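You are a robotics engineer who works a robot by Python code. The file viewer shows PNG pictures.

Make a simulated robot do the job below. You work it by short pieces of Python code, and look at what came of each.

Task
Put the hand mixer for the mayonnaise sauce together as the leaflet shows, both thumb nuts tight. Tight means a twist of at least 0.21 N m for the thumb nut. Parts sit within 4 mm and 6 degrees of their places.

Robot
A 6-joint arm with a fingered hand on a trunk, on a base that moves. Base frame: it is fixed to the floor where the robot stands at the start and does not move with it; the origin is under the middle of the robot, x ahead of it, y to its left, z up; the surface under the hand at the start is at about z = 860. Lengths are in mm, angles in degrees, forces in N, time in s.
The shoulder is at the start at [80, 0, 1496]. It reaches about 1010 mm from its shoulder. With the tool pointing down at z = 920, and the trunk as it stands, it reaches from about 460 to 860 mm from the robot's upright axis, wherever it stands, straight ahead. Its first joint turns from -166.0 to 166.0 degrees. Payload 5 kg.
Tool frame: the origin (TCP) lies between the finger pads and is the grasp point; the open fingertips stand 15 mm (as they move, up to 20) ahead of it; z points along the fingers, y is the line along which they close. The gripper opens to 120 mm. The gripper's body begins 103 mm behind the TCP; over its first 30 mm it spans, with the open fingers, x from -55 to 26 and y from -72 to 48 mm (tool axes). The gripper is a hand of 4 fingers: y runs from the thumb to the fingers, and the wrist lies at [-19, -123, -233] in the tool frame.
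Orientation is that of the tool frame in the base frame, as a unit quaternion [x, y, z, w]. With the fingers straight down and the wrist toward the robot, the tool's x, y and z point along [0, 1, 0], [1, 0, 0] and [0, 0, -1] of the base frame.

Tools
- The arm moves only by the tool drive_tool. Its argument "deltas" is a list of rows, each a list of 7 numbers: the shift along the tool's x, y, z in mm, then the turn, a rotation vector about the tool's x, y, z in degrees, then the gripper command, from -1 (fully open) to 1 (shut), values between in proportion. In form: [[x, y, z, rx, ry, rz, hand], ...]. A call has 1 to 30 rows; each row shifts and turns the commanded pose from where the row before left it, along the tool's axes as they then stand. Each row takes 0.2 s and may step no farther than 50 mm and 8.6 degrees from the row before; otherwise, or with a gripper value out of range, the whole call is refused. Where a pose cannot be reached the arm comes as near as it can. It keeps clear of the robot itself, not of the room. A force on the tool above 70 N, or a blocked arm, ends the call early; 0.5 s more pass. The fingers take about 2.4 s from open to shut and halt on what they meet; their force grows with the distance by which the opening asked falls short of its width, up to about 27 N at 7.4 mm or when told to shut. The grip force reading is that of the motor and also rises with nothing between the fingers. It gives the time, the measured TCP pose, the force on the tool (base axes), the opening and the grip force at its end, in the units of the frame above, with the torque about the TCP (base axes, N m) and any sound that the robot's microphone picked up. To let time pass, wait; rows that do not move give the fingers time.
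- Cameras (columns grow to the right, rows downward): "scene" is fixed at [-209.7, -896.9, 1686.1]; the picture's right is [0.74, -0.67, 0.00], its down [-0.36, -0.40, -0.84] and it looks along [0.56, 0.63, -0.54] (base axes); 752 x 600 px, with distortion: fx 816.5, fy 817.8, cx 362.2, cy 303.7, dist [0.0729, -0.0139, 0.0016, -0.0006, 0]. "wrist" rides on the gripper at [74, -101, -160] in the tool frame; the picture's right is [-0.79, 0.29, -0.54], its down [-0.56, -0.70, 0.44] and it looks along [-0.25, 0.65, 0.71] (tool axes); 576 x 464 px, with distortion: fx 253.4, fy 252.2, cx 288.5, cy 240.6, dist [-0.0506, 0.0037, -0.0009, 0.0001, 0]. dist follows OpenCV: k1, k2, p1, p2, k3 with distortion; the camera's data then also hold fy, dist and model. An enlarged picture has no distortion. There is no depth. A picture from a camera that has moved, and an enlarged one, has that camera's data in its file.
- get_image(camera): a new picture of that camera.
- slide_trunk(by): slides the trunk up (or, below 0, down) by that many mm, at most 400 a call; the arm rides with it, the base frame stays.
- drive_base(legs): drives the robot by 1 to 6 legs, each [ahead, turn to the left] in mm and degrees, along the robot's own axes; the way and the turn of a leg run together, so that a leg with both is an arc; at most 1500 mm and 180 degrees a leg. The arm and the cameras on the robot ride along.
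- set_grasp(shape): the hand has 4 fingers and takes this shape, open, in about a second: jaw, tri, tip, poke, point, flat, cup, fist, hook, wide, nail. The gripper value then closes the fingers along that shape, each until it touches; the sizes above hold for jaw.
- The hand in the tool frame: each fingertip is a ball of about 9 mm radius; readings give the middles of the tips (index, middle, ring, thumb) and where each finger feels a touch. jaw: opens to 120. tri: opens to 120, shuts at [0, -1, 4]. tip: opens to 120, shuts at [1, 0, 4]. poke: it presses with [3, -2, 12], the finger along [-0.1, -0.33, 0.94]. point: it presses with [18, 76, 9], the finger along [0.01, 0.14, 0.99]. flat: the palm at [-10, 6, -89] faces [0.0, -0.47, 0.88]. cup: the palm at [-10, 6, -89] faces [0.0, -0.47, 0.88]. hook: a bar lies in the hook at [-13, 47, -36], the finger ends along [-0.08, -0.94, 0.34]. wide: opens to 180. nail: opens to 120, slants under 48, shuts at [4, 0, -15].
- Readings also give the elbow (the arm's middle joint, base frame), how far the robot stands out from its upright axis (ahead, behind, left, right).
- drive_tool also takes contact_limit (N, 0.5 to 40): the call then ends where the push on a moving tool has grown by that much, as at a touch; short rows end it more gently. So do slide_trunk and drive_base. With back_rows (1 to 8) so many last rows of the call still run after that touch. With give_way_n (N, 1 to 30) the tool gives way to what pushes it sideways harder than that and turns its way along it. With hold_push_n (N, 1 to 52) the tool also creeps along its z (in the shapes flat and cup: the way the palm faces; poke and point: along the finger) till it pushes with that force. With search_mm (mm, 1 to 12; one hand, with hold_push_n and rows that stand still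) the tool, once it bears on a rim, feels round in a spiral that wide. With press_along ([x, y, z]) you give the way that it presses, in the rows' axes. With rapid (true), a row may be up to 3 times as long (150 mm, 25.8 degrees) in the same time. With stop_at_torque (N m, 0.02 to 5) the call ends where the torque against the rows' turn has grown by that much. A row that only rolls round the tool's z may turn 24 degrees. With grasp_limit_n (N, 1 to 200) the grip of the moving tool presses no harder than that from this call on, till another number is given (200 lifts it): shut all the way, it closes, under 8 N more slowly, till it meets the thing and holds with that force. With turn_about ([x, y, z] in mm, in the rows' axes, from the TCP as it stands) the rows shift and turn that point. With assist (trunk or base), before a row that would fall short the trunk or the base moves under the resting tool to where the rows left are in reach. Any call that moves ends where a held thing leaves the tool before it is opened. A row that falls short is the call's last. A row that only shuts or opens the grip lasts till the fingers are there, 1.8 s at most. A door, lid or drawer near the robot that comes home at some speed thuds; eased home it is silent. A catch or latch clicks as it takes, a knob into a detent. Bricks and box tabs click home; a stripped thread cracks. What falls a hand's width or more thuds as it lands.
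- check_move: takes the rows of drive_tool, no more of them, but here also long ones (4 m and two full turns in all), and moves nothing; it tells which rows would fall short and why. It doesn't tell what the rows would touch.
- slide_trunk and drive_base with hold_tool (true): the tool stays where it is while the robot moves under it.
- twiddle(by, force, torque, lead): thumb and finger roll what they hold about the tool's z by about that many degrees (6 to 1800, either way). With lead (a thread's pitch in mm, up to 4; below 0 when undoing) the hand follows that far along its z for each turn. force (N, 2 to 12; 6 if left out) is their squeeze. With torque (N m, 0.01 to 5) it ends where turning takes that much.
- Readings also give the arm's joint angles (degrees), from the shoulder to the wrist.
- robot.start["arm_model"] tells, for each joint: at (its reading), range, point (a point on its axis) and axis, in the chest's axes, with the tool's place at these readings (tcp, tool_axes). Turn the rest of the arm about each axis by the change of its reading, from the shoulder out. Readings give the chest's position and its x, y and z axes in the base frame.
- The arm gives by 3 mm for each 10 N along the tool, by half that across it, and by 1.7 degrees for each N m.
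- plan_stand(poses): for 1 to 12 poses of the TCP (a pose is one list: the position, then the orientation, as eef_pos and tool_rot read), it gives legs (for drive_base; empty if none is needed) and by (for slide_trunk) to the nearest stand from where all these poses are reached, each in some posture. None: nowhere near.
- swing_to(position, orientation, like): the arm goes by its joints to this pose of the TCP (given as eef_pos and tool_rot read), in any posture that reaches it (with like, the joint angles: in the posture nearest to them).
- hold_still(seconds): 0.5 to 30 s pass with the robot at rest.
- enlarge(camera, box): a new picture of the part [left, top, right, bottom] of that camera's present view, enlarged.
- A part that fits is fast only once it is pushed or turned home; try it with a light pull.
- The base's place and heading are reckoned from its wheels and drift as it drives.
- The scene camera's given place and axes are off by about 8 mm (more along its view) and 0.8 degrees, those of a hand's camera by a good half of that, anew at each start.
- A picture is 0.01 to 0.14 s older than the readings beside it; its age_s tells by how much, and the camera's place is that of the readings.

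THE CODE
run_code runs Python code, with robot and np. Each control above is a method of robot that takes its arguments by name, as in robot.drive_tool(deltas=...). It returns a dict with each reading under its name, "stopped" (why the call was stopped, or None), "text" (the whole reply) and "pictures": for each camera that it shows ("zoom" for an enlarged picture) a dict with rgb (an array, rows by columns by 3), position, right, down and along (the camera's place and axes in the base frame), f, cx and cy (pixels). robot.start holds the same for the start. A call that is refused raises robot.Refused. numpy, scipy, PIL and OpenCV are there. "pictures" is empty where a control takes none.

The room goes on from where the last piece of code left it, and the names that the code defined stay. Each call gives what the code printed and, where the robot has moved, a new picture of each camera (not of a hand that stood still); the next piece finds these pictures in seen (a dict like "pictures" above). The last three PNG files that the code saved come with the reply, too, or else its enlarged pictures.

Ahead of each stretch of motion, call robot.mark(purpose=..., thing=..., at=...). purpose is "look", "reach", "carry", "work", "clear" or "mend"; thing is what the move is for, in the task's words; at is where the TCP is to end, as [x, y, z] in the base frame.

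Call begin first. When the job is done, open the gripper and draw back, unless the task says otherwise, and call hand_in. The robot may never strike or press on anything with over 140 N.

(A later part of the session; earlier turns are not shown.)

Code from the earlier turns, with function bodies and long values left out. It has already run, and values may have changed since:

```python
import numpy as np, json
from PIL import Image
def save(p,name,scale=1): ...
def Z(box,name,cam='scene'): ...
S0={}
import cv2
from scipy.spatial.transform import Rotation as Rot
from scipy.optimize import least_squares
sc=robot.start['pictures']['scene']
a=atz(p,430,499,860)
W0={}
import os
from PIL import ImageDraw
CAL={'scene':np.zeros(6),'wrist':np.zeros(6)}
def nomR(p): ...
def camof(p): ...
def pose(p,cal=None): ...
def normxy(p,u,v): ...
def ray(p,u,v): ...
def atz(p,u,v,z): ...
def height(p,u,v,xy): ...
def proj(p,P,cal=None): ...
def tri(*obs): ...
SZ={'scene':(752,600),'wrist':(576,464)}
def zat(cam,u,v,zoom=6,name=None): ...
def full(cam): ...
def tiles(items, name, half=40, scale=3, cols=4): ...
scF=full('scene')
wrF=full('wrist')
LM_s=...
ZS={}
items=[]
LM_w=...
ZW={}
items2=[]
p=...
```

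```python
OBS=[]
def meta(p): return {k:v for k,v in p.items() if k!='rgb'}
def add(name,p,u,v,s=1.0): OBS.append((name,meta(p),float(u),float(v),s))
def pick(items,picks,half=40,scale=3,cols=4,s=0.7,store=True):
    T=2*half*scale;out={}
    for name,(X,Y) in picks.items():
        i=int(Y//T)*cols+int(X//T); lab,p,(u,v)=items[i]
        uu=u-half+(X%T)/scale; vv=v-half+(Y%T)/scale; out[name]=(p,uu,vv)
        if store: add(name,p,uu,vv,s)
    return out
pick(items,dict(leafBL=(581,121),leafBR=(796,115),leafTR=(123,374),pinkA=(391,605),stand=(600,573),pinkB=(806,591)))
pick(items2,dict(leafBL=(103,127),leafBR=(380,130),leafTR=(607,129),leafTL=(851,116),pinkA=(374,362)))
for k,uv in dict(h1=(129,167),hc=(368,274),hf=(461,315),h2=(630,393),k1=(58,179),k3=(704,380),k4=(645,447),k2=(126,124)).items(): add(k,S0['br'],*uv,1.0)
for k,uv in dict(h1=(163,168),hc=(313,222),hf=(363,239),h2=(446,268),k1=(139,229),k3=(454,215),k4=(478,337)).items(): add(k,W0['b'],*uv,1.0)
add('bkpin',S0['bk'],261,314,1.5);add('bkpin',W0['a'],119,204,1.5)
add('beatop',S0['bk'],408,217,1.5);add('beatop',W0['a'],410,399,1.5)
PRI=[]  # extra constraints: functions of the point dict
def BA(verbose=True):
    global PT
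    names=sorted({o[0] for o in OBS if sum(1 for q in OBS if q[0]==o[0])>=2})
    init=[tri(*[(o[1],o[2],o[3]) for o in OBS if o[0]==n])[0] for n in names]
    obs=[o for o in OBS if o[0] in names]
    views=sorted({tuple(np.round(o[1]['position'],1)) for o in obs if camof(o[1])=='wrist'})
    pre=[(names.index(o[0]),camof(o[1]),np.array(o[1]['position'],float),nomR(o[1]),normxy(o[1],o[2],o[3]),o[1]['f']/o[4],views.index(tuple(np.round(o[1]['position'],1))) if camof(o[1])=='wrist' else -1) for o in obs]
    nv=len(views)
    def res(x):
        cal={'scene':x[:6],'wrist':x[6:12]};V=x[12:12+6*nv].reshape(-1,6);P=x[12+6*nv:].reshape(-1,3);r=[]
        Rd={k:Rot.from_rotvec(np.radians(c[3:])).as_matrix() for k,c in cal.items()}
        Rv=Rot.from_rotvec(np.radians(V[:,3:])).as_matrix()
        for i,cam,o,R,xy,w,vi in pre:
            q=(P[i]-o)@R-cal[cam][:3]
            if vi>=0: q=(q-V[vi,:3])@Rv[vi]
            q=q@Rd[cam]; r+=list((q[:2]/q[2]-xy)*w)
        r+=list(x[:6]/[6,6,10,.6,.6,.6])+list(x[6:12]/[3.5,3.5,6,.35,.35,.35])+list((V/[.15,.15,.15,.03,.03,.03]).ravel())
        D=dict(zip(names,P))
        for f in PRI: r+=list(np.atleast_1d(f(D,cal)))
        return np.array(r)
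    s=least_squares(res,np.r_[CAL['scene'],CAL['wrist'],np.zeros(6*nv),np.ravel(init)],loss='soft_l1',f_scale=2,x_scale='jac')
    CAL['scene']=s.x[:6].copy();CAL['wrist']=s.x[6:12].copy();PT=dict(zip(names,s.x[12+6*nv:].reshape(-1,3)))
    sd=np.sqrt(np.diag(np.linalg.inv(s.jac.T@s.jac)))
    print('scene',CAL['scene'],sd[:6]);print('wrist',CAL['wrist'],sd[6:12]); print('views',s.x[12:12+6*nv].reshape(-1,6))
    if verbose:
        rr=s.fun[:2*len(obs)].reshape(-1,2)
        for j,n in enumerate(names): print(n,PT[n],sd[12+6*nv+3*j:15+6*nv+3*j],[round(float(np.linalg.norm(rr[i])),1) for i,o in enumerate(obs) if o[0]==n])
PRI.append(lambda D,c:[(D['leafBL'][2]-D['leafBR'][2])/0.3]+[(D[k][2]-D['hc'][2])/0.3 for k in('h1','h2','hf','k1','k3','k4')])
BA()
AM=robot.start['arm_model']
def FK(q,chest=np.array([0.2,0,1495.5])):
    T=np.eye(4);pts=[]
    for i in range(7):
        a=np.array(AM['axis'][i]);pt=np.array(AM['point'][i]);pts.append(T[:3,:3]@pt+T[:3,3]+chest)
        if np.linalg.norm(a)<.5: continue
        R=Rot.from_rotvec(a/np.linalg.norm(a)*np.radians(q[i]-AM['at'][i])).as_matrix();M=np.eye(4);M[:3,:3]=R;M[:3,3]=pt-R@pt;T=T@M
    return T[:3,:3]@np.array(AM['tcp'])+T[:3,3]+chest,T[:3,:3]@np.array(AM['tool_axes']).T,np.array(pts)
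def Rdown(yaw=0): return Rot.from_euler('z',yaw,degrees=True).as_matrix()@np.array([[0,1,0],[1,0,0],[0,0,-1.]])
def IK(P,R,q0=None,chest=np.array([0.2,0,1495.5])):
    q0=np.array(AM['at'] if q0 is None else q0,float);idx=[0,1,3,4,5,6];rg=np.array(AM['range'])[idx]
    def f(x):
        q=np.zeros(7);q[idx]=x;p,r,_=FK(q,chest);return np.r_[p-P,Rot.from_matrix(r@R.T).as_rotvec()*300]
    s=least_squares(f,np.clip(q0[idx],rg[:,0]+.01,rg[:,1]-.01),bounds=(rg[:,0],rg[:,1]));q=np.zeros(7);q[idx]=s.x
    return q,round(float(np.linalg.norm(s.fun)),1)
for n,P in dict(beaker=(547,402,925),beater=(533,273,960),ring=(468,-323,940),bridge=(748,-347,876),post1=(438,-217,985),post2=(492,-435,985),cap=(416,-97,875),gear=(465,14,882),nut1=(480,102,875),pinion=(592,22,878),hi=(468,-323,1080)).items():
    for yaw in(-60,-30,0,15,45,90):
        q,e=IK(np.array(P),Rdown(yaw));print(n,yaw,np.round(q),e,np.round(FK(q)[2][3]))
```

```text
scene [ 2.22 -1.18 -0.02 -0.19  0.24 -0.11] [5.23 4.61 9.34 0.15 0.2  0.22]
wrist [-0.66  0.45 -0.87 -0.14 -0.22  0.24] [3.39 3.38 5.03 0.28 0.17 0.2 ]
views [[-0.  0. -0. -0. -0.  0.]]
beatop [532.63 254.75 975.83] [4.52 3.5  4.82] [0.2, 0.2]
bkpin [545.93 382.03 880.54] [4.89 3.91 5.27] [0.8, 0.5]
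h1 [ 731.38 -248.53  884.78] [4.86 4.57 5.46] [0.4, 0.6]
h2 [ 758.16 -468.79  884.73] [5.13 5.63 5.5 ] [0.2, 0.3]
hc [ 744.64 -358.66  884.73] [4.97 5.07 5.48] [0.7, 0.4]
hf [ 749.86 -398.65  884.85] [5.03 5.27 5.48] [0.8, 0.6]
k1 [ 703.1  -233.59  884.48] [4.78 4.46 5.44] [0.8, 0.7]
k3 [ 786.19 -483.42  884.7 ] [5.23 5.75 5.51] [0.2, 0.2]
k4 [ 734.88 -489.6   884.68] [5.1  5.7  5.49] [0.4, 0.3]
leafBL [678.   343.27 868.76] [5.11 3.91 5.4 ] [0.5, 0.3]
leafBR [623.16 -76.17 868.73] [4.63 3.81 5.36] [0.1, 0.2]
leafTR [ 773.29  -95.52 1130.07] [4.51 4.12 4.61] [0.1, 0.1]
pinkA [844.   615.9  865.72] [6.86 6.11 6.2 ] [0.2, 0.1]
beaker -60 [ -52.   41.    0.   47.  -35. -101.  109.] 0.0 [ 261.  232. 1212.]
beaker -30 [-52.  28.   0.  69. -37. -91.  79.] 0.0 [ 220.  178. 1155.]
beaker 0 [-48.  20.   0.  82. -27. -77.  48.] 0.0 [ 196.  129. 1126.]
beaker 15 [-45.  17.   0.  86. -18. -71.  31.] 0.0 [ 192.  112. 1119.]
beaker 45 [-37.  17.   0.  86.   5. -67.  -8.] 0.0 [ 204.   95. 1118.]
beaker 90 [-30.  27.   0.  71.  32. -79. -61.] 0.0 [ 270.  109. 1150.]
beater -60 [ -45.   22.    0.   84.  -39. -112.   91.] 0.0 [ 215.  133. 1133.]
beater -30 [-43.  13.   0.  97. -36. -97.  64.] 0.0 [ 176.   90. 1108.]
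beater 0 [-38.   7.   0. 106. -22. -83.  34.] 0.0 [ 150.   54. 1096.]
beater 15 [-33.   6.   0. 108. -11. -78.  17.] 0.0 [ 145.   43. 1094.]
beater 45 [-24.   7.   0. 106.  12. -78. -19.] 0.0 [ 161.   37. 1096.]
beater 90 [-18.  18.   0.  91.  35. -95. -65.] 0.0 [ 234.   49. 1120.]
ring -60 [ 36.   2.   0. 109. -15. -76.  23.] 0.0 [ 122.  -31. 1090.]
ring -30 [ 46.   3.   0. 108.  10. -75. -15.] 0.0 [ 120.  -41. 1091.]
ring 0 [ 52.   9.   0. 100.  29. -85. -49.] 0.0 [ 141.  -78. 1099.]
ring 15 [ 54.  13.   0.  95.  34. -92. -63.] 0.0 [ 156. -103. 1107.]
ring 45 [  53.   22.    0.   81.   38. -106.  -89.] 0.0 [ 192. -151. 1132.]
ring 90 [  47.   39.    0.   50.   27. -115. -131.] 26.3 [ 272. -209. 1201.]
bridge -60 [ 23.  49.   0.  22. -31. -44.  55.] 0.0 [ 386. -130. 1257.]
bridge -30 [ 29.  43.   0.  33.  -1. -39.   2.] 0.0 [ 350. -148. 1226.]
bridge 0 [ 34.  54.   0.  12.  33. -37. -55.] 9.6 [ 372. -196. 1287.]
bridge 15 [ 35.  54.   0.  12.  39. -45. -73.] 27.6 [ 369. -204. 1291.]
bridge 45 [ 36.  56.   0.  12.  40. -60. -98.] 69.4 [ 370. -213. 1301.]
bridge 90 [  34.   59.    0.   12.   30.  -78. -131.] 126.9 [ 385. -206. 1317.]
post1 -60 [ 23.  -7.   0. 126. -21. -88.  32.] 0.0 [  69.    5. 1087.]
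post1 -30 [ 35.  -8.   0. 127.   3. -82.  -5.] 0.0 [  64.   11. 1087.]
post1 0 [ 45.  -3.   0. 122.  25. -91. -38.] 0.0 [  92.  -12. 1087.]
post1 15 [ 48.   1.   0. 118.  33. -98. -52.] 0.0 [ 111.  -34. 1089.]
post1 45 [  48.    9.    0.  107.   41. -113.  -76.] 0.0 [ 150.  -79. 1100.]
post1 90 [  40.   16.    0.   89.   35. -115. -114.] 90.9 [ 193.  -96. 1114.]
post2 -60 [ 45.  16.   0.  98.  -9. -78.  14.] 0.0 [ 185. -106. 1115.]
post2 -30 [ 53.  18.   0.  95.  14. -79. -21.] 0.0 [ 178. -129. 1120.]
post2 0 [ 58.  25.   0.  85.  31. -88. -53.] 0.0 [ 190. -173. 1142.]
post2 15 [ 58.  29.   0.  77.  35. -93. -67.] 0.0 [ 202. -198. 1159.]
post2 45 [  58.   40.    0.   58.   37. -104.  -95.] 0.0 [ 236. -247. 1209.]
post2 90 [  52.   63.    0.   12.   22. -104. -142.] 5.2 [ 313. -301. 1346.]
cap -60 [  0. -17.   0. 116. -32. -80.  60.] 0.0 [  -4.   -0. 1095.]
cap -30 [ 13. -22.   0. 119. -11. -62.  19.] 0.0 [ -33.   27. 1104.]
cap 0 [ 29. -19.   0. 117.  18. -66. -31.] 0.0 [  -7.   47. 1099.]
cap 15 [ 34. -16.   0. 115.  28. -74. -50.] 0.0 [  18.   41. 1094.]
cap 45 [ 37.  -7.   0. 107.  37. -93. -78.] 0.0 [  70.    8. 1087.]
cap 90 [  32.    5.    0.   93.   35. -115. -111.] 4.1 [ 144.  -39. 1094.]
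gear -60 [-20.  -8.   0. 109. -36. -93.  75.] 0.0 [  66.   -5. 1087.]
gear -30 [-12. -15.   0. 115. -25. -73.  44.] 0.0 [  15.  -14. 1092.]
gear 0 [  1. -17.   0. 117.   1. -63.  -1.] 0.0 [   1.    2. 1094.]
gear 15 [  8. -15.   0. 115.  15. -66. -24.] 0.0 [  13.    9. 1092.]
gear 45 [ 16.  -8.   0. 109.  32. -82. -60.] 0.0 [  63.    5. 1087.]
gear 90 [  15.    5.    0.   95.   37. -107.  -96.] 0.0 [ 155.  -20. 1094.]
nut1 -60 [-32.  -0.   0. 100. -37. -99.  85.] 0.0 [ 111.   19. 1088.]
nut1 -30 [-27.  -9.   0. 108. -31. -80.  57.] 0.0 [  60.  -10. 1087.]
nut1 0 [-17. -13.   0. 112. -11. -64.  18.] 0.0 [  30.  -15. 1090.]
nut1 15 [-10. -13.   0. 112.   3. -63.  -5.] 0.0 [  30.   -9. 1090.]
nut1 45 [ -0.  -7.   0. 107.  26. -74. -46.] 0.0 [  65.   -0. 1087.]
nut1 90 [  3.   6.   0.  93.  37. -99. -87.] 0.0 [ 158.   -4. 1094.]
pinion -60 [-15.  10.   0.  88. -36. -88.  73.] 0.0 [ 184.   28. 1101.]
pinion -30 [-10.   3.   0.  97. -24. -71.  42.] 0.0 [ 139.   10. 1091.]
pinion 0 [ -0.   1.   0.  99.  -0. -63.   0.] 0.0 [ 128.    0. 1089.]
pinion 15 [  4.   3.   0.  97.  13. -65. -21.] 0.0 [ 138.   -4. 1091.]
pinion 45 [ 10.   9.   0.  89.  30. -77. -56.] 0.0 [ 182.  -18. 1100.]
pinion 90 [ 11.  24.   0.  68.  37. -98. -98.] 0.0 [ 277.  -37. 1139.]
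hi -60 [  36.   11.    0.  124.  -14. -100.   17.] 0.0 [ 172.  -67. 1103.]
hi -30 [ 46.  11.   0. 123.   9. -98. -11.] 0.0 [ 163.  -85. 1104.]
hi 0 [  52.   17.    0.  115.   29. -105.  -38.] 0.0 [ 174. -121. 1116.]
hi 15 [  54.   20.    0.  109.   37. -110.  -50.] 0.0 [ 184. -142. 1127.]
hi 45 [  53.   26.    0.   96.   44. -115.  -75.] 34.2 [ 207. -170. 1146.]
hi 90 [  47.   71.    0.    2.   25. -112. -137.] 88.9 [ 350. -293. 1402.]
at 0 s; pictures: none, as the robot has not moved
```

```python
ST=dict(robot.start)
def quat(R): return Rot.from_matrix(R).as_quat()
def P7(P,yaw): return [float(x) for x in list(P)+list(quat(Rdown(yaw)))]
def cur(): return np.array(ST['eef_pos'],float),Rot.from_quat(ST['tool_rot']).as_matrix()
def rows_between(P0,R0,P1,R1,g0,g1,step=45,ang=8,n=None):
    rv=Rot.from_matrix(R0.T@R1).as_rotvec()
    n=n or max(1,int(np.ceil(max(np.linalg.norm(P1-P0)/step,np.degrees(np.linalg.norm(rv))/ang))))
    rows=[];R=R0
    for i in range(n):
        rows.append([float(x) for x in list(R.T@((P1-P0)/n))+list(np.degrees(rv)/n)+[g0+(g1-g0)*(i+1)/n]]);R=R@Rot.from_rotvec(rv/n).as_matrix()
    return rows
def chk(P,yaw):
    P0,R0=cur();r=robot.check_move(deltas=rows_between(P0,R0,np.array(P,float),Rdown(yaw),-1,-1,n=1));return r['text']
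T=dict(beaker=((546,382,930),0),beater=((533,255,960),0),ring=((466,-335,945),0),bridge=((745,-358,880),7),bridge2=((466,-335,975),14),post1=((436,-230,985),0),post2=((490,-447,985),0),cap=((414,-110,875),0),gear=((463,0,882),0),nut1=((478,88,875),0),pinion=((590,8,878),0),hi=((466,-335,1080),0))
for k,(P,y) in T.items(): print(k,'::',chk(P,y))
print(robot.plan_stand(poses=[P7(P,y) for P,y in T.values()])['text'])
```

```text
beaker :: every row is in reach
fingertips at the last pose, as now bent (base frame): [[614.0, 390.0, 926.0], [615.0, 368.0, 925.0], [615.0, 346.0, 930.0], [477.0, 382.0, 928.0]]
beater :: every row is in reach
fingertips at the last pose, as now bent (base frame): [[601.0, 263.0, 956.0], [602.0, 241.0, 955.0], [602.0, 219.0, 960.0], [464.0, 255.0, 958.0]]
ring :: every row is in reach
fingertips at the last pose, as now bent (base frame): [[535.0, -327.0, 941.0], [536.0, -349.0, 940.0], [536.0, -371.0, 945.0], [398.0, -335.0, 943.0]]
bridge :: would fall short: row 1 (row 1: the arm is stretched; short by 28.0 mm and 0.0 degrees; the last pose is in reach with the trunk moved by -50.0 mm; with assist the robot looks for a place from which the rows are in reach)
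fingertips at the last pose, as now bent (base frame): [[812.0, -342.0, 876.0], [816.0, -364.0, 875.0], [818.0, -386.0, 880.0], [677.0, -367.0, 878.0]]
bridge2 :: every row is in reach
fingertips at the last pose, as now bent (base frame): [[531.0, -311.0, 971.0], [537.0, -332.0, 970.0], [542.0, -354.0, 975.0], [400.0, -352.0, 973.0]]
post1 :: every row is in reach
fingertips at the last pose, as now bent (base frame): [[505.0, -222.0, 981.0], [506.0, -244.0, 980.0], [506.0, -266.0, 985.0], [368.0, -230.0, 983.0]]
post2 :: every row is in reach
fingertips at the last pose, as now bent (base frame): [[559.0, -439.0, 981.0], [560.0, -461.0, 980.0], [560.0, -483.0, 985.0], [422.0, -447.0, 983.0]]
cap :: would fall short: row 1 (row 1: the arm would meet the robot's body; short by 74.0 mm and 0.0 degrees; the last pose is in reach with the trunk moved by -100.0 mm; with assist the robot looks for a place from which the rows are in reach)
fingertips at the last pose, as now bent (base frame): [[483.0, -102.0, 871.0], [484.0, -124.0, 870.0], [484.0, -146.0, 875.0], [346.0, -110.0, 873.0]]
gear :: every row is in reach
fingertips at the last pose, as now bent (base frame): [[531.0, 8.0, 878.0], [532.0, -14.0, 877.0], [533.0, -36.0, 882.0], [394.0, 0.0, 880.0]]
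nut1 :: every row is in reach
fingertips at the last pose, as now bent (base frame): [[546.0, 96.0, 871.0], [547.0, 74.0, 870.0], [547.0, 52.0, 875.0], [409.0, 88.0, 873.0]]
pinion :: every row is in reach
fingertips at the last pose, as now bent (base frame): [[658.0, 16.0, 874.0], [659.0, -6.0, 873.0], [660.0, -28.0, 878.0], [521.0, 8.0, 876.0]]
hi :: every row is in reach
fingertips at the last pose, as now bent (base frame): [[535.0, -327.0, 1076.0], [536.0, -349.0, 1075.0], [536.0, -371.0, 1080.0], [398.0, -335.0, 1078.0]]
legs: None
by: None
at 0 s; pictures: scene, wrist
```

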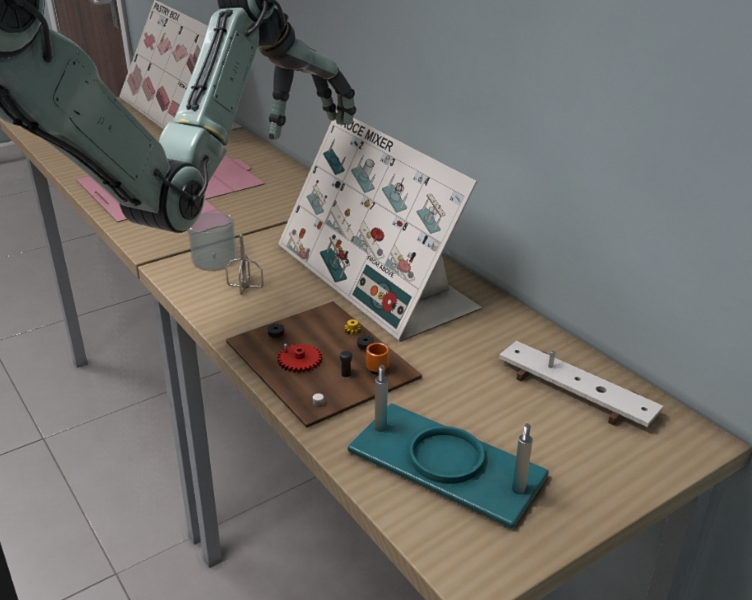

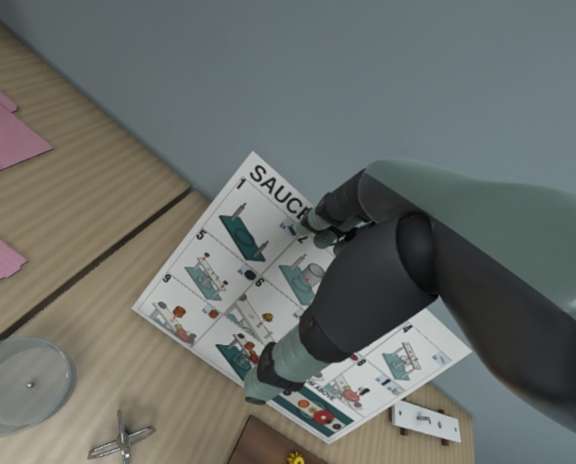

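```python
CMD={'P':np.array(ST['eef_pos'],float),'R':Rdown(0),'g':-1.0}
LOG=[]
def upd(r,show=True):
    global ST
    ST=r;LOG.append({k:v for k,v in r.items() if k!='pictures'})
    if show:
        skip=('trunk travel','robot x','stands out','chest axes','elbow','tool_rot')
        print(' | '.join(l for l in r['text'].split('\n') if not l.startswith(skip)))
        R=Rot.from_quat(r['tool_rot']).as_matrix(); print('  yaw/tilt',np.degrees(Rot.from_matrix(R@Rdown(0).T).as_rotvec()))
    return r
def path_rows(wps,step=45,ang=8):
    P,R,g=CMD['P'],CMD['R'],CMD['g'];rows=[]
    for w in wps:
        P1=np.array(w[0],float) if w[0] is not None else P
        R1=R if len(w)<2 or w[1] is None else (Rdown(w[1]) if np.isscalar(w[1]) else w[1])
        g1=g if len(w)<3 or w[2] is None else w[2]
        st=w[3] if len(w)>3 else step
        rows+=rows_between(P,R,P1,R1,g,g1,st,ang);P,R,g=P1,R1,g1
    return rows,P,R,g
def go(wps,step=45,ang=8,still=0,check=True,**kw):
    rows,P,R,g=path_rows(wps,step,ang); rows+=[[0,0,0,0,0,0,float(g)]]*still
    if check:
        t=robot.check_move(deltas=rows)['text']
        if not t.startswith('every row'): print('NOT MOVED',t); return None
    r=robot.drive_tool(deltas=rows,**kw);upd(r)
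    CMD.update(P=P,R=R,g=g)
    if r['stopped']: CMD['P']=np.array(r['eef_pos'],float); print('STOPPED',r['stopped'])
    return r
def G(width): return float(np.clip(1-width/60.,-1,1))
robot.mark(purpose='reach',thing='beaker',at=[546,382,930])
upd(robot.set_grasp(shape='tri'))
go([((590,340,1110),0),((548,384,1020),0)])
scF=full('scene');wrF=full('wrist')
```

```text
clock: 0.9 | eef_pos: [675.3, 232.3, 1156.5] | contact_force: [-0.1, 0.5, 0.3] | ft_torque: [0.01, -0.01, 0.01] | gripper_width: 118.4 | grip_force: 0.0 | shape: tri | fingertips: [[10.8, 67.4, 4.3], [-10.6, 68.5, 4.7], [-33.4, -9.3, -63.1], [0.1, -69.7, 1.8]] | joint angles: [-24.2, 32.7, 0.0, 102.8, -14.5, -100.7, 17.0] | chest position: [0.2, 0.0, 1495.5]
  yaw/tilt [0. 0. 0.]
clock: 2.8 | eef_pos: [547.0, 382.3, 1019.2] | contact_force: [0.0, 0.1, 0.3] | ft_torque: [-0.01, -0.01, 0.01] | gripper_width: 118.4 | grip_force: 0.1 | shape: tri | fingertips: [[10.8, 67.4, 4.3], [-10.6, 68.5, 4.7], [-33.6, -8.9, -65.6], [0.1, -69.7, 1.8]] | joint angles: [-46.6, 21.0, 0.0, 96.5, -26.0, -90.1, 40.2] | joints allow a turn about the tool's z of: [60.0, -170.0] | chest position: [-0.0, 0.3, 1495.5]
  yaw/tilt [-0.16  0.    0.  ]
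at 3 s; pictures: scene, wrist
```

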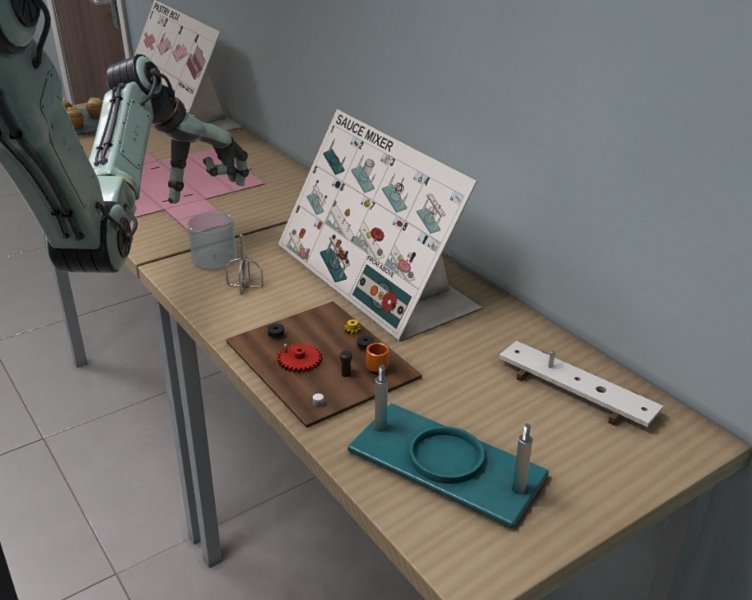

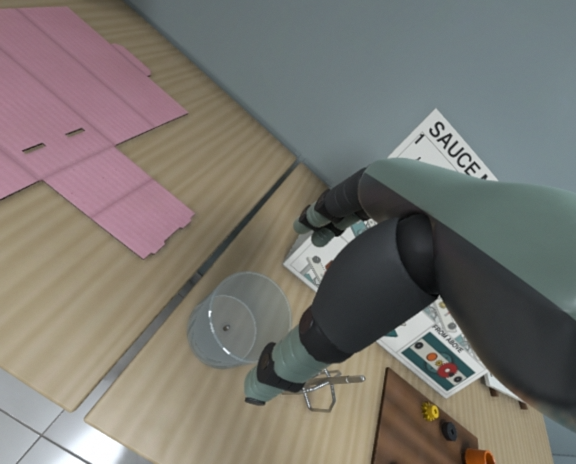

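```python
def lmtiles(cam,names,name,pts=None,zoom=6,**kw):
    F=full(cam);its=[]
    for k in names:
        P=(pts or {}).get(k); P=PT[k] if P is None else np.array(P,float)
        u,v=proj(F,P);W,H=SZ[cam]
        if not(3<u<W-3 and 3<v<H-3): print('outside',k); continue
        p=zat(cam,u,v,zoom);its.append((k,p,tuple(proj(p,P))))
    tiles(its,name,**kw);return its
ex=dict(leafTL=atz(*[ZW['leafTL'],290+(851-720-120)/3,234-4/3],1130),pinion=atz(S0['pin'],274,85,886),nut2=atz(S0['pin'],380,229,882),nut1=atz(S0['gear'],150,122,882),gear=atz(S0['gear'],371,324,886),pinkB=atz(scF,77,179,866),pinkC=atz(wrF,144,259,866))
print(ex)
iw=lmtiles('wrist',['leafBL','leafBR','leafTL','pinkA','bkpin','beatop','pinion','nut2','k4','h2','pinkC','k1'],'a.png',ex)
isn=lmtiles('scene',['leafTL','bkpin','beatop','pinion','nut2','nut1','gear','pinkC'],'b.png',ex)
hs=zat('scene',205,175,5,'c.png')
```

```text
{'leafTL': array([ 828.32,  323.44, 1130.  ]), 'pinion': array([582.49,  -1.53, 886.  ]), 'nut2': array([567.25, -52.07, 882.  ]), 'nut1': array([473.64,  78.95, 882.  ]), 'gear': array([460.91,  -4.72, 886.  ]), 'pinkB': array([517.72, 931.17, 866.  ]), 'pinkC': array([572.64, 506.6 , 866.  ])}
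at 3 s; pictures: a.png, b.png, c.png
```

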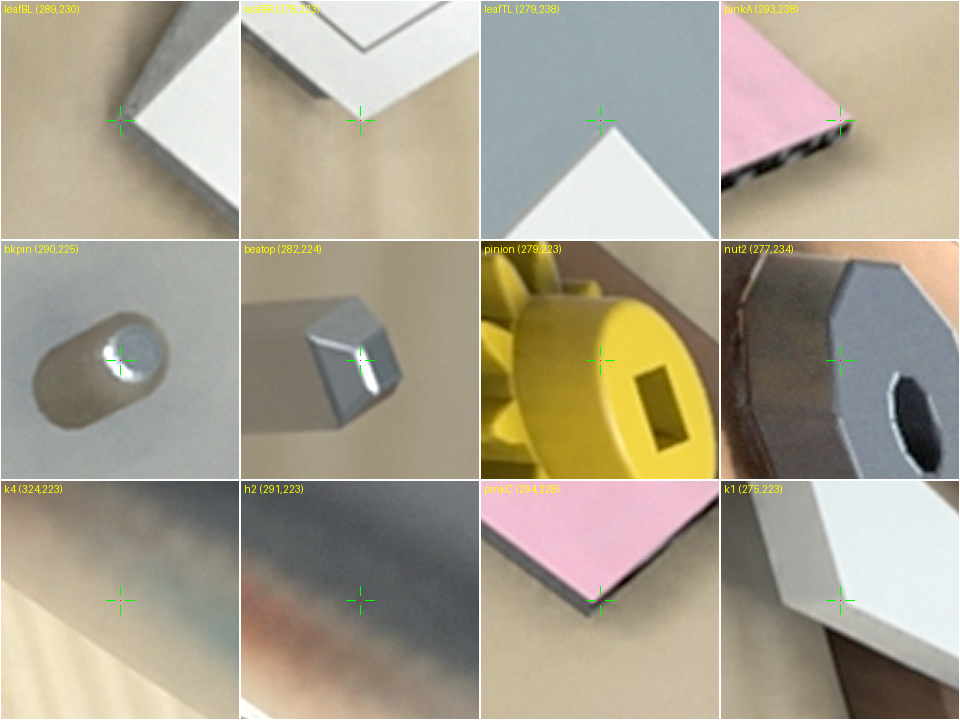

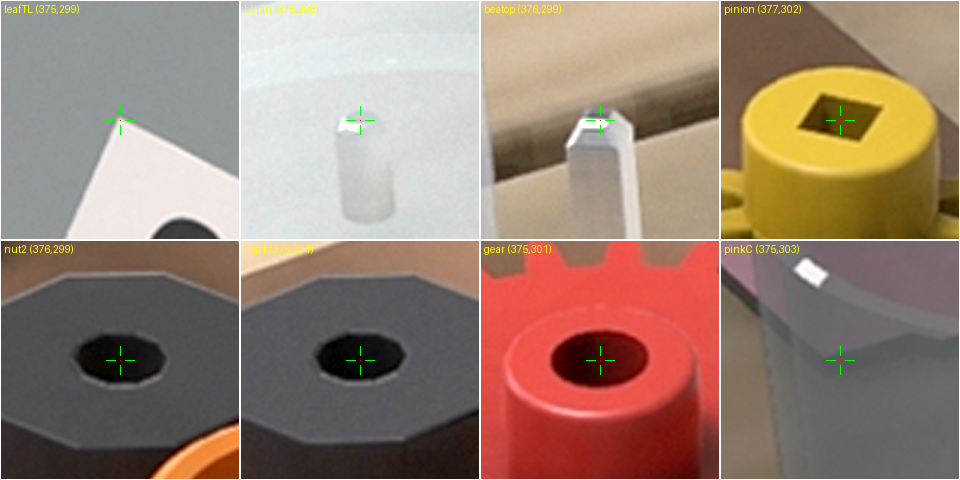

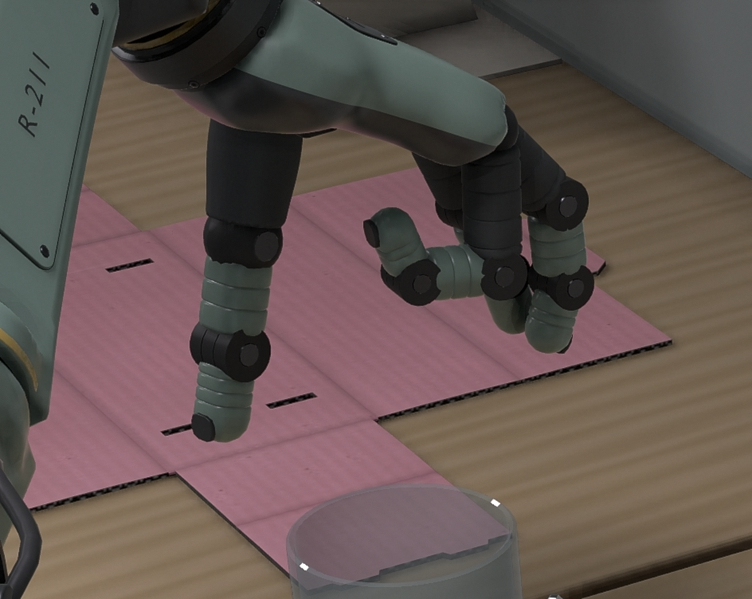

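```python
OBS[:]=[o for o in OBS if not(o[0] in('bkpin','beatop') and camof(o[1])=='scene')]
pick(iw,dict(leafBL=(135,121),leafBR=(361,122),leafTL=(613,127),pinkA=(851,122),bkpin=(138,351),beatop=(380,360),pinion=(662,408),nut2=(917,424),pinkC=(595,602)))
pick(isn,dict(leafTL=(118,116),bkpin=(360,117),beatop=(599,114),pinion=(841,117),nut2=(121,358),nut1=(360,357),gear=(600,358)))
BA()
WC=np.array([74,-101,-160.])
Wn=robot.start['pictures']['wrist']
R_tc=Rdown(0).T@nomR(Wn); print(R_tc, Rdown(0).T@(Wn['position']-np.array(robot.start['eef_pos'])))
def tipsW(st=None):
    st=st or ST; R=Rot.from_quat(st['tool_rot']).as_matrix(); return np.array(st['eef_pos'])+np.array(st['fingertips'])@R.T
def overlay(p,name,pts=(),balls=(),curves=(),scale=1.5,gam=0.75):
    t=p['rgb'].astype(float); g=np.percentile(t,99.7); t=np.clip((t/max(g,30))**gam*250,0,255).astype(np.uint8)
    im=Image.fromarray(t).resize((int(t.shape[1]*scale),int(t.shape[0]*scale)),Image.BICUBIC);d=ImageDraw.Draw(im)
    S=lambda uv:(np.array(uv)+.5)*scale-.5
    for P in pts:
        u,v=S(proj(p,np.array(P,float)));d.line([u-6,v,u+6,v],fill=(0,255,0));d.line([u,v-6,u,v+6],fill=(0,255,0))
    for P,r in balls:
        o,_=pose(p);a=(P-o)/np.linalg.norm(P-o);e1=np.cross(a,[0,0,1.]);e1/=np.linalg.norm(e1);e2=np.cross(a,e1);th=np.linspace(0,2*np.pi,40)[:,None]
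        for u,v in S(proj(p,P+r*(np.cos(th)*e1+np.sin(th)*e2))): d.ellipse([u-1,v-1,u+1,v+1],fill=(255,0,0))
    for C in curves:
        for u,v in S(proj(p,np.array(C,float))): d.ellipse([u-.8,v-.8,u+.8,v+.8],fill=(0,255,0))
    im.save(name)
def circ(C,r,n=48):
    th=np.linspace(0,2*np.pi,n,endpoint=False);return np.array(C,float)+r*np.c_[np.cos(th),np.sin(th),0*th]
tp=tipsW()
overlay(hs,'a.png',balls=[(t,9) for t in tp])
w=zat('wrist',262,385,6);overlay(w,'b.png',balls=[(tp[3],9)])
w2=zat('wrist',312,228,6);overlay(w2,'c.png',balls=[(tp[0],9),(tp[1],9)])
```

```text
scene [ 2.6  -2.5   5.75 -0.15  0.22 -0.27] [4.2  3.78 4.61 0.1  0.1  0.12]
wrist [-0.39  1.2  -1.77  0.01 -0.16  0.14] [3.21 3.22 4.83 0.14 0.07 0.07]
views [[-0.01 -0.02 -0.02  0.    0.   -0.03]
 [ 0.01  0.02  0.02 -0.   -0.    0.03]]
beatop [532.59 254.15 978.22] [4.   3.33 4.09] [0.5, 0.4, 0.5]
bkpin [546.22 381.07 882.93] [4.06 3.36 4.12] [1.0, 0.5, 0.5]
h1 [ 731.67 -246.59  887.9 ] [4.13 3.52 4.14] [0.6, 0.6]
h2 [ 758.75 -465.84  887.94] [4.25 3.62 4.15] [0.2, 0.4]
hc [ 745.08 -356.22  887.91] [4.18 3.57 4.14] [0.6, 0.4]
hf [ 750.35 -396.02  888.04] [4.21 3.59 4.15] [0.8, 0.5]
k1 [ 703.5  -231.76  887.56] [4.12 3.5  4.14] [1.1, 0.9]
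k3 [ 786.7  -480.35  887.94] [4.26 3.64 4.15] [0.1, 0.3]
k4 [ 735.61 -486.59  887.88] [4.25 3.62 4.14] [0.4, 0.4]
leafBL [677.49 342.41 871.4 ] [4.07 3.42 4.15] [0.8, 0.6, 0.9]
leafBR [623.63 -75.21 871.35] [4.06 3.41 4.12] [0.5, 0.2, 1.0]
leafTL [ 826.44  323.27 1131.95] [4.02 3.46 4.23] [0.2, 0.2, 0.6]
leafTR [ 772.58  -94.05 1132.  ] [3.98 3.45 4.14] [0.2, 0.1]
nut2 [563.89 -55.88 889.03] [4.04 3.37 4.1 ] [0.1, 0.1]
pinion [579.97  -4.59 892.01] [4.03 3.37 4.1 ] [0.1, 0.1]
pinkA [842.71 614.76 867.91] [4.24 3.59 4.32] [0.3, 0.4, 0.2]
[[-0.79 -0.56 -0.25]
 [ 0.29 -0.7   0.65]
 [-0.54  0.44  0.71]] [  72.1  -99.4 -160.9]
at 3 s; pictures: a.png, b.png, c.png
```

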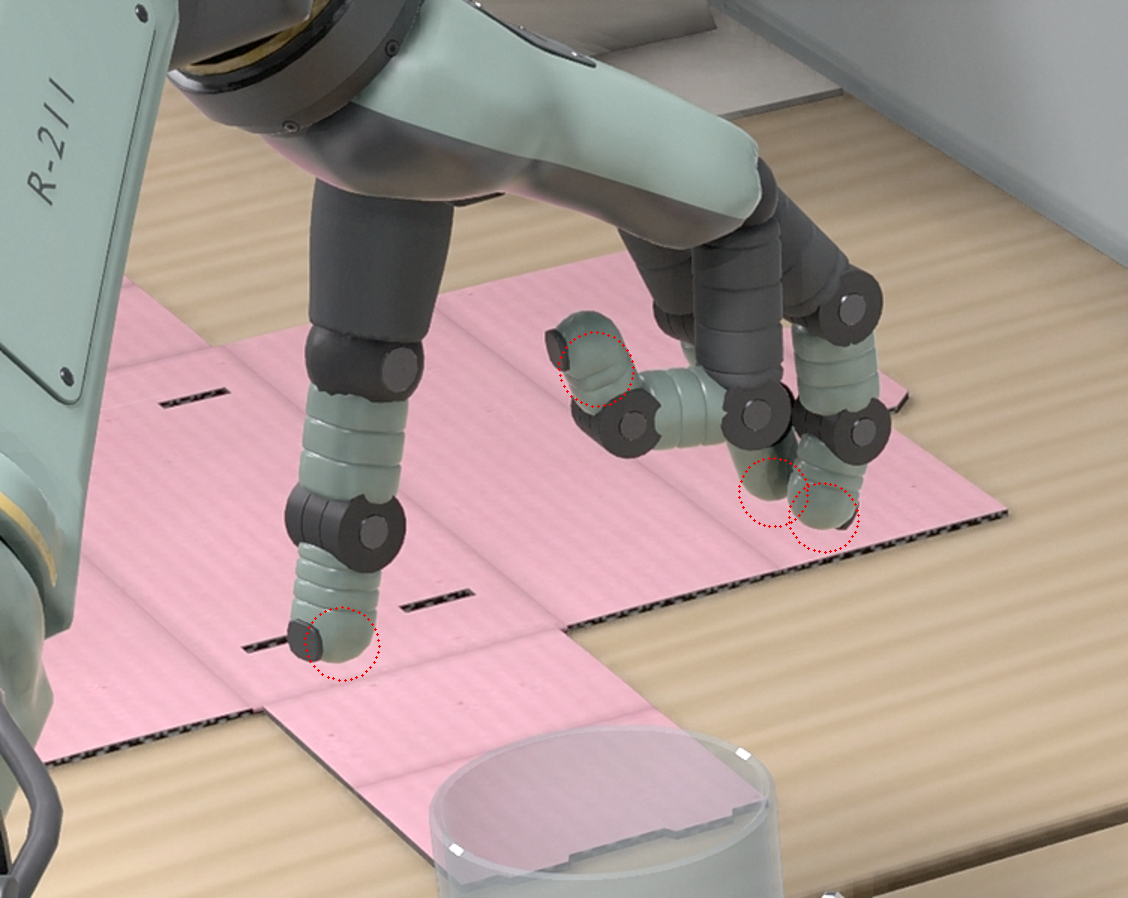

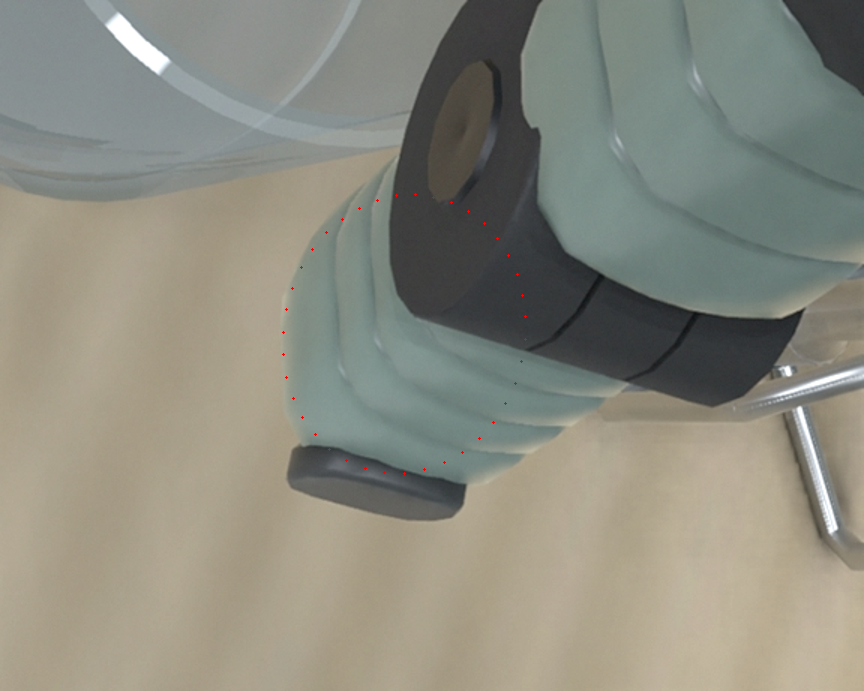

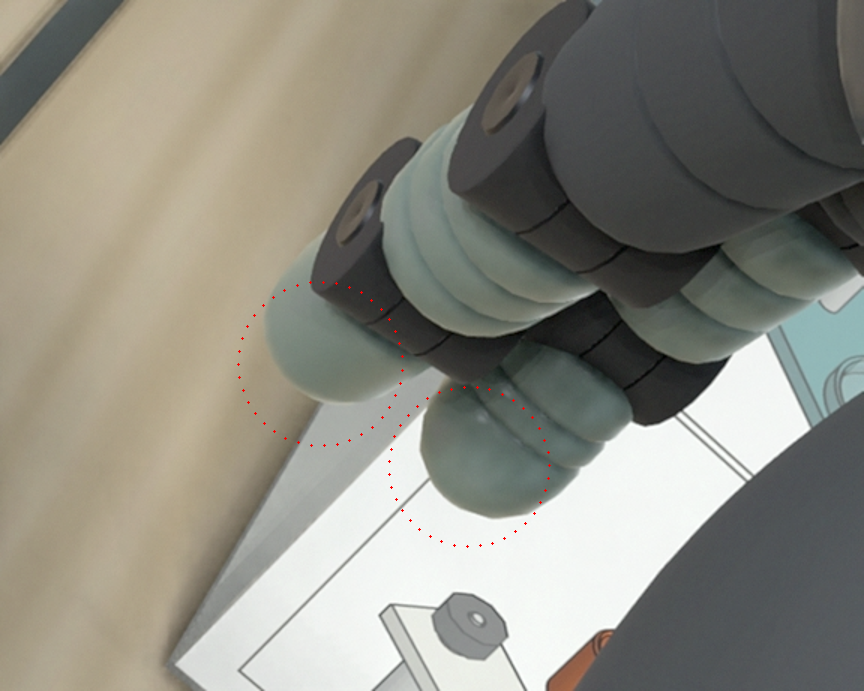

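```python
Rn=Rot.from_quat(ST['tool_rot']).as_matrix(); print(Rn.T@(wrF['position']-np.array(ST['eef_pos'])))
KN=[]
def addknown(p,P,u,v,smm): KN.append((meta(p),np.array(P,float),normxy(p,u,v),smm))
def knres(D,cal):
    r=[]
    for p,P,xy,s in KN:
        o,R=pose(p,cal);q=(P-o)@R;r+=list((q[:2]-xy*q[2])/s)
    return r
PRI.append(knres)
f=lambda x:(x+.5)/1.5-.5
addknown(hs,tp[3],f(338),f(625),1.0);addknown(hs,tp[1],f(823),f(495),1.0);addknown(hs,tp[0],f(768),f(466),1.2);addknown(hs,tp[2],f(594),f(347),1.5)
addknown(w2,tp[0],f(343),f(324),0.8);addknown(w2,tp[1],f(498),f(440),0.8)
BA()
overlay(hs,'a.png',balls=[(t,9) for t in tp])
overlay(w,'b.png',balls=[(tp[3],9)])
wb=zat('wrist',240,320,4)
c=PT['bkpin']
overlay(wb,'c.png',curves=[circ([c[0],c[1],c[2]+70],45),circ([c[0],c[1],c[2]-17],45)])
```

```text
[  74.55 -100.6  -160.11]
scene [ 2.7   1.45  7.88 -0.21  0.22 -0.21] [2.94 2.3  2.46 0.09 0.1  0.11]
wrist [-2.83  4.39  2.57 -0.06 -0.17  0.14] [0.57 0.72 0.77 0.13 0.06 0.07]
views [[-0.01 -0.03 -0.04  0.    0.   -0.03]
 [ 0.01  0.03  0.04 -0.   -0.    0.03]]
beatop [532.13 253.17 972.47] [0.64 0.62 0.62] [0.5, 0.5, 0.7]
bkpin [545.71 380.   877.19] [0.68 0.59 0.7 ] [1.0, 0.5, 0.5]
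h1 [ 730.75 -247.72  882.06] [1.37 1.14 0.9 ] [0.6, 0.6]
h2 [ 757.68 -466.96  882.11] [1.74 1.42 0.93] [0.2, 0.4]
hc [ 744.09 -357.34  882.08] [1.55 1.28 0.9 ] [0.6, 0.3]
hf [ 749.33 -397.15  882.21] [1.62 1.34 0.92] [0.7, 0.5]
k1 [ 702.59 -232.87  881.74] [1.34 1.12 0.9 ] [1.1, 0.8]
k3 [ 785.61 -481.49  882.1 ] [1.78 1.45 0.94] [0.2, 0.3]
k4 [ 734.54 -487.7   882.07] [1.76 1.44 0.93] [0.4, 0.5]
leafBL [676.91 341.25 865.54] [0.73 0.6  0.72] [0.9, 0.6, 0.7]
leafBR [622.83 -76.27 865.56] [1.06 0.87 0.75] [0.6, 0.3, 0.9]
leafTL [ 826.19  322.09 1125.8 ] [0.77 0.64 0.78] [0.2, 0.2, 0.6]
leafTR [ 772.04  -95.19 1126.04] [0.93 0.93 0.74] [0.1, 0.1]
nut2 [563.15 -56.87 883.31] [1.   0.88 0.76] [0.1, 0.1]
pinion [579.26  -5.6  886.27] [0.93 0.82 0.73] [0.1, 0.1]
pinkA [842.27 613.44 861.75] [1.07 0.97 0.98] [0.2, 0.2, 0.1]
at 3 s; pictures: a.png, b.png, c.png
```

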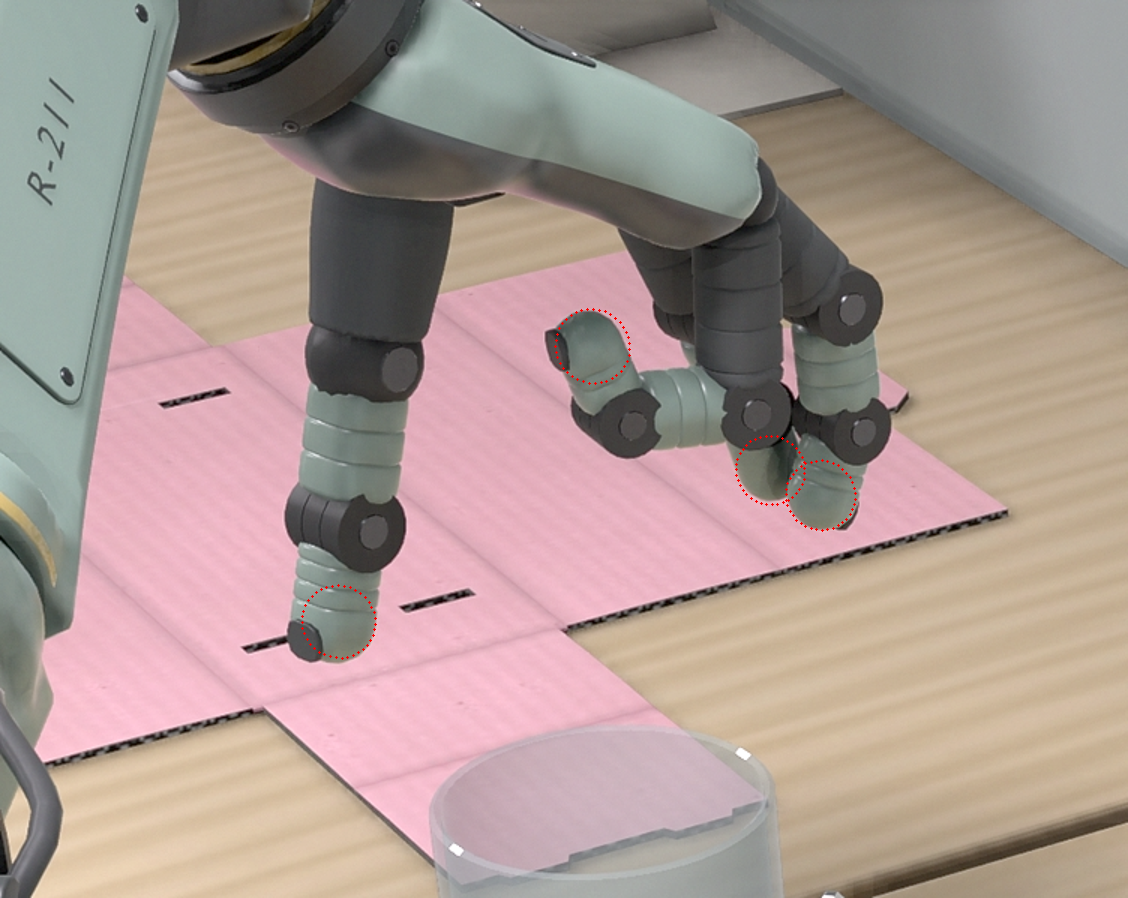

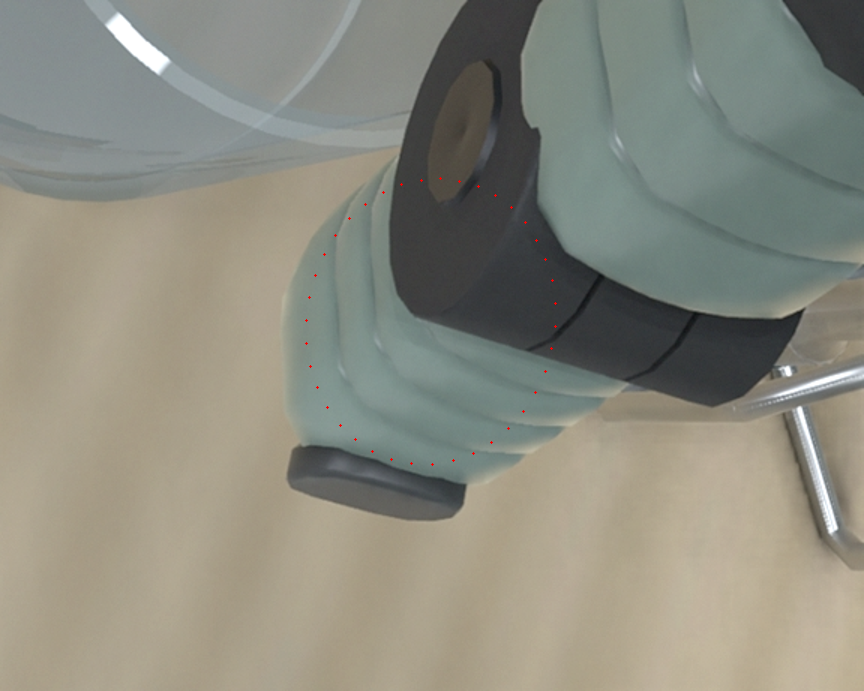

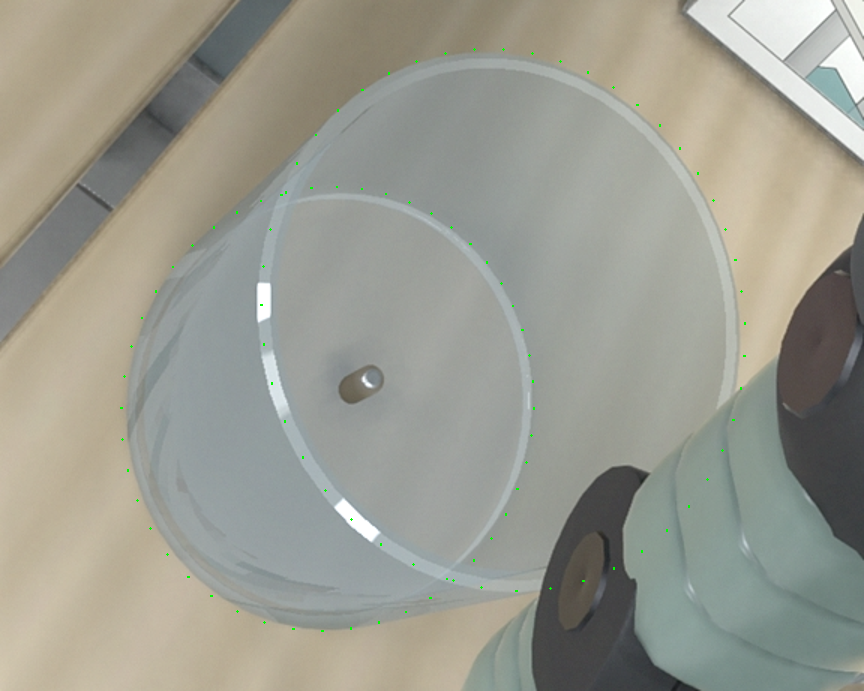

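```python
r=robot.get_image(camera='wrist');print(r['text']);print(r.keys());print(meta(r['pictures']['wrist']))
print(wrF['position'],w2['position'],iw[0][1]['position'])
t_tc=np.array([72.1,-99.4,-160.9])
def toolpose(p=None):
    p=p or full('wrist');R=nomR(p)@R_tc.T;return np.array(p['position'])-R@t_tc,R
P,R=toolpose();print(P,np.degrees(Rot.from_matrix(R@Rdown(0).T).as_rotvec()))
```

```text
taken
dict_keys(['stopped', 'text', 'taken', 'pictures'])
{'position': array([ 446.4,  457.3, 1179.1]), 'right': array([ 0.29, -0.79,  0.54]), 'down': array([-0.7 , -0.56, -0.44]), 'along': array([ 0.65, -0.25, -0.71]), 'f': 253.4, 'cx': 288.5, 'cy': 240.6, 'fy': 252.2, 'dist': array([-0.05,  0.  , -0.  ,  0.  ,  0.  ]), 'model': 'radial', 'age_s': 0.042}
[ 446.4  457.3 1179.1] [ 446.4  457.3 1179.1] [ 446.4  457.3 1179.1]
[ 545.96  384.7  1018.52] [-0.11 -0.11 -0.12]
at 3 s; pictures: none, as the robot has not moved
```

```python
upd(robot.hold_still(seconds=0.5))
P,R=toolpose();print(P,np.degrees(Rot.from_matrix(R@Rdown(0).T).as_rotvec()))
print(FK(ST['joint angles'],np.array(ST['chest position']))[0],ST['robot x, y, heading'],ST['chest axes'])
```

```text
clock: 3.3 | eef_pos: [547.3, 382.1, 1019.0] | contact_force: [-0.3, -0.5, -0.6] | mean force: [-0.21, -0.32, 0.14] | ft_torque: [0.02, -0.04, -0.02] | gripper_width: 118.4 | grip_force: 0.0 | shape: tri | fingertips: [[10.8, 67.4, 4.3], [-10.6, 68.5, 4.7], [-33.6, -8.9, -65.6], [0.1, -69.7, 1.8]] | joint angles: [-46.6, 21.0, 0.0, 96.5, -25.9, -90.1, 40.1] | chest position: [-0.0, 0.3, 1495.5]
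  yaw/tilt [0. 0. 0.]
[ 546.27  384.52 1018.42] [-0.02 -0.06 -0.08]
[ 547.34  384.14 1019.19] [4.7, -0.3, 0.0] [[1.0, 0.0, 0.0001], [0.0, 1.0, -0.0003], [-0.0001, 0.0003, 1.0]]
at 3 s; pictures: scene, wrist
```

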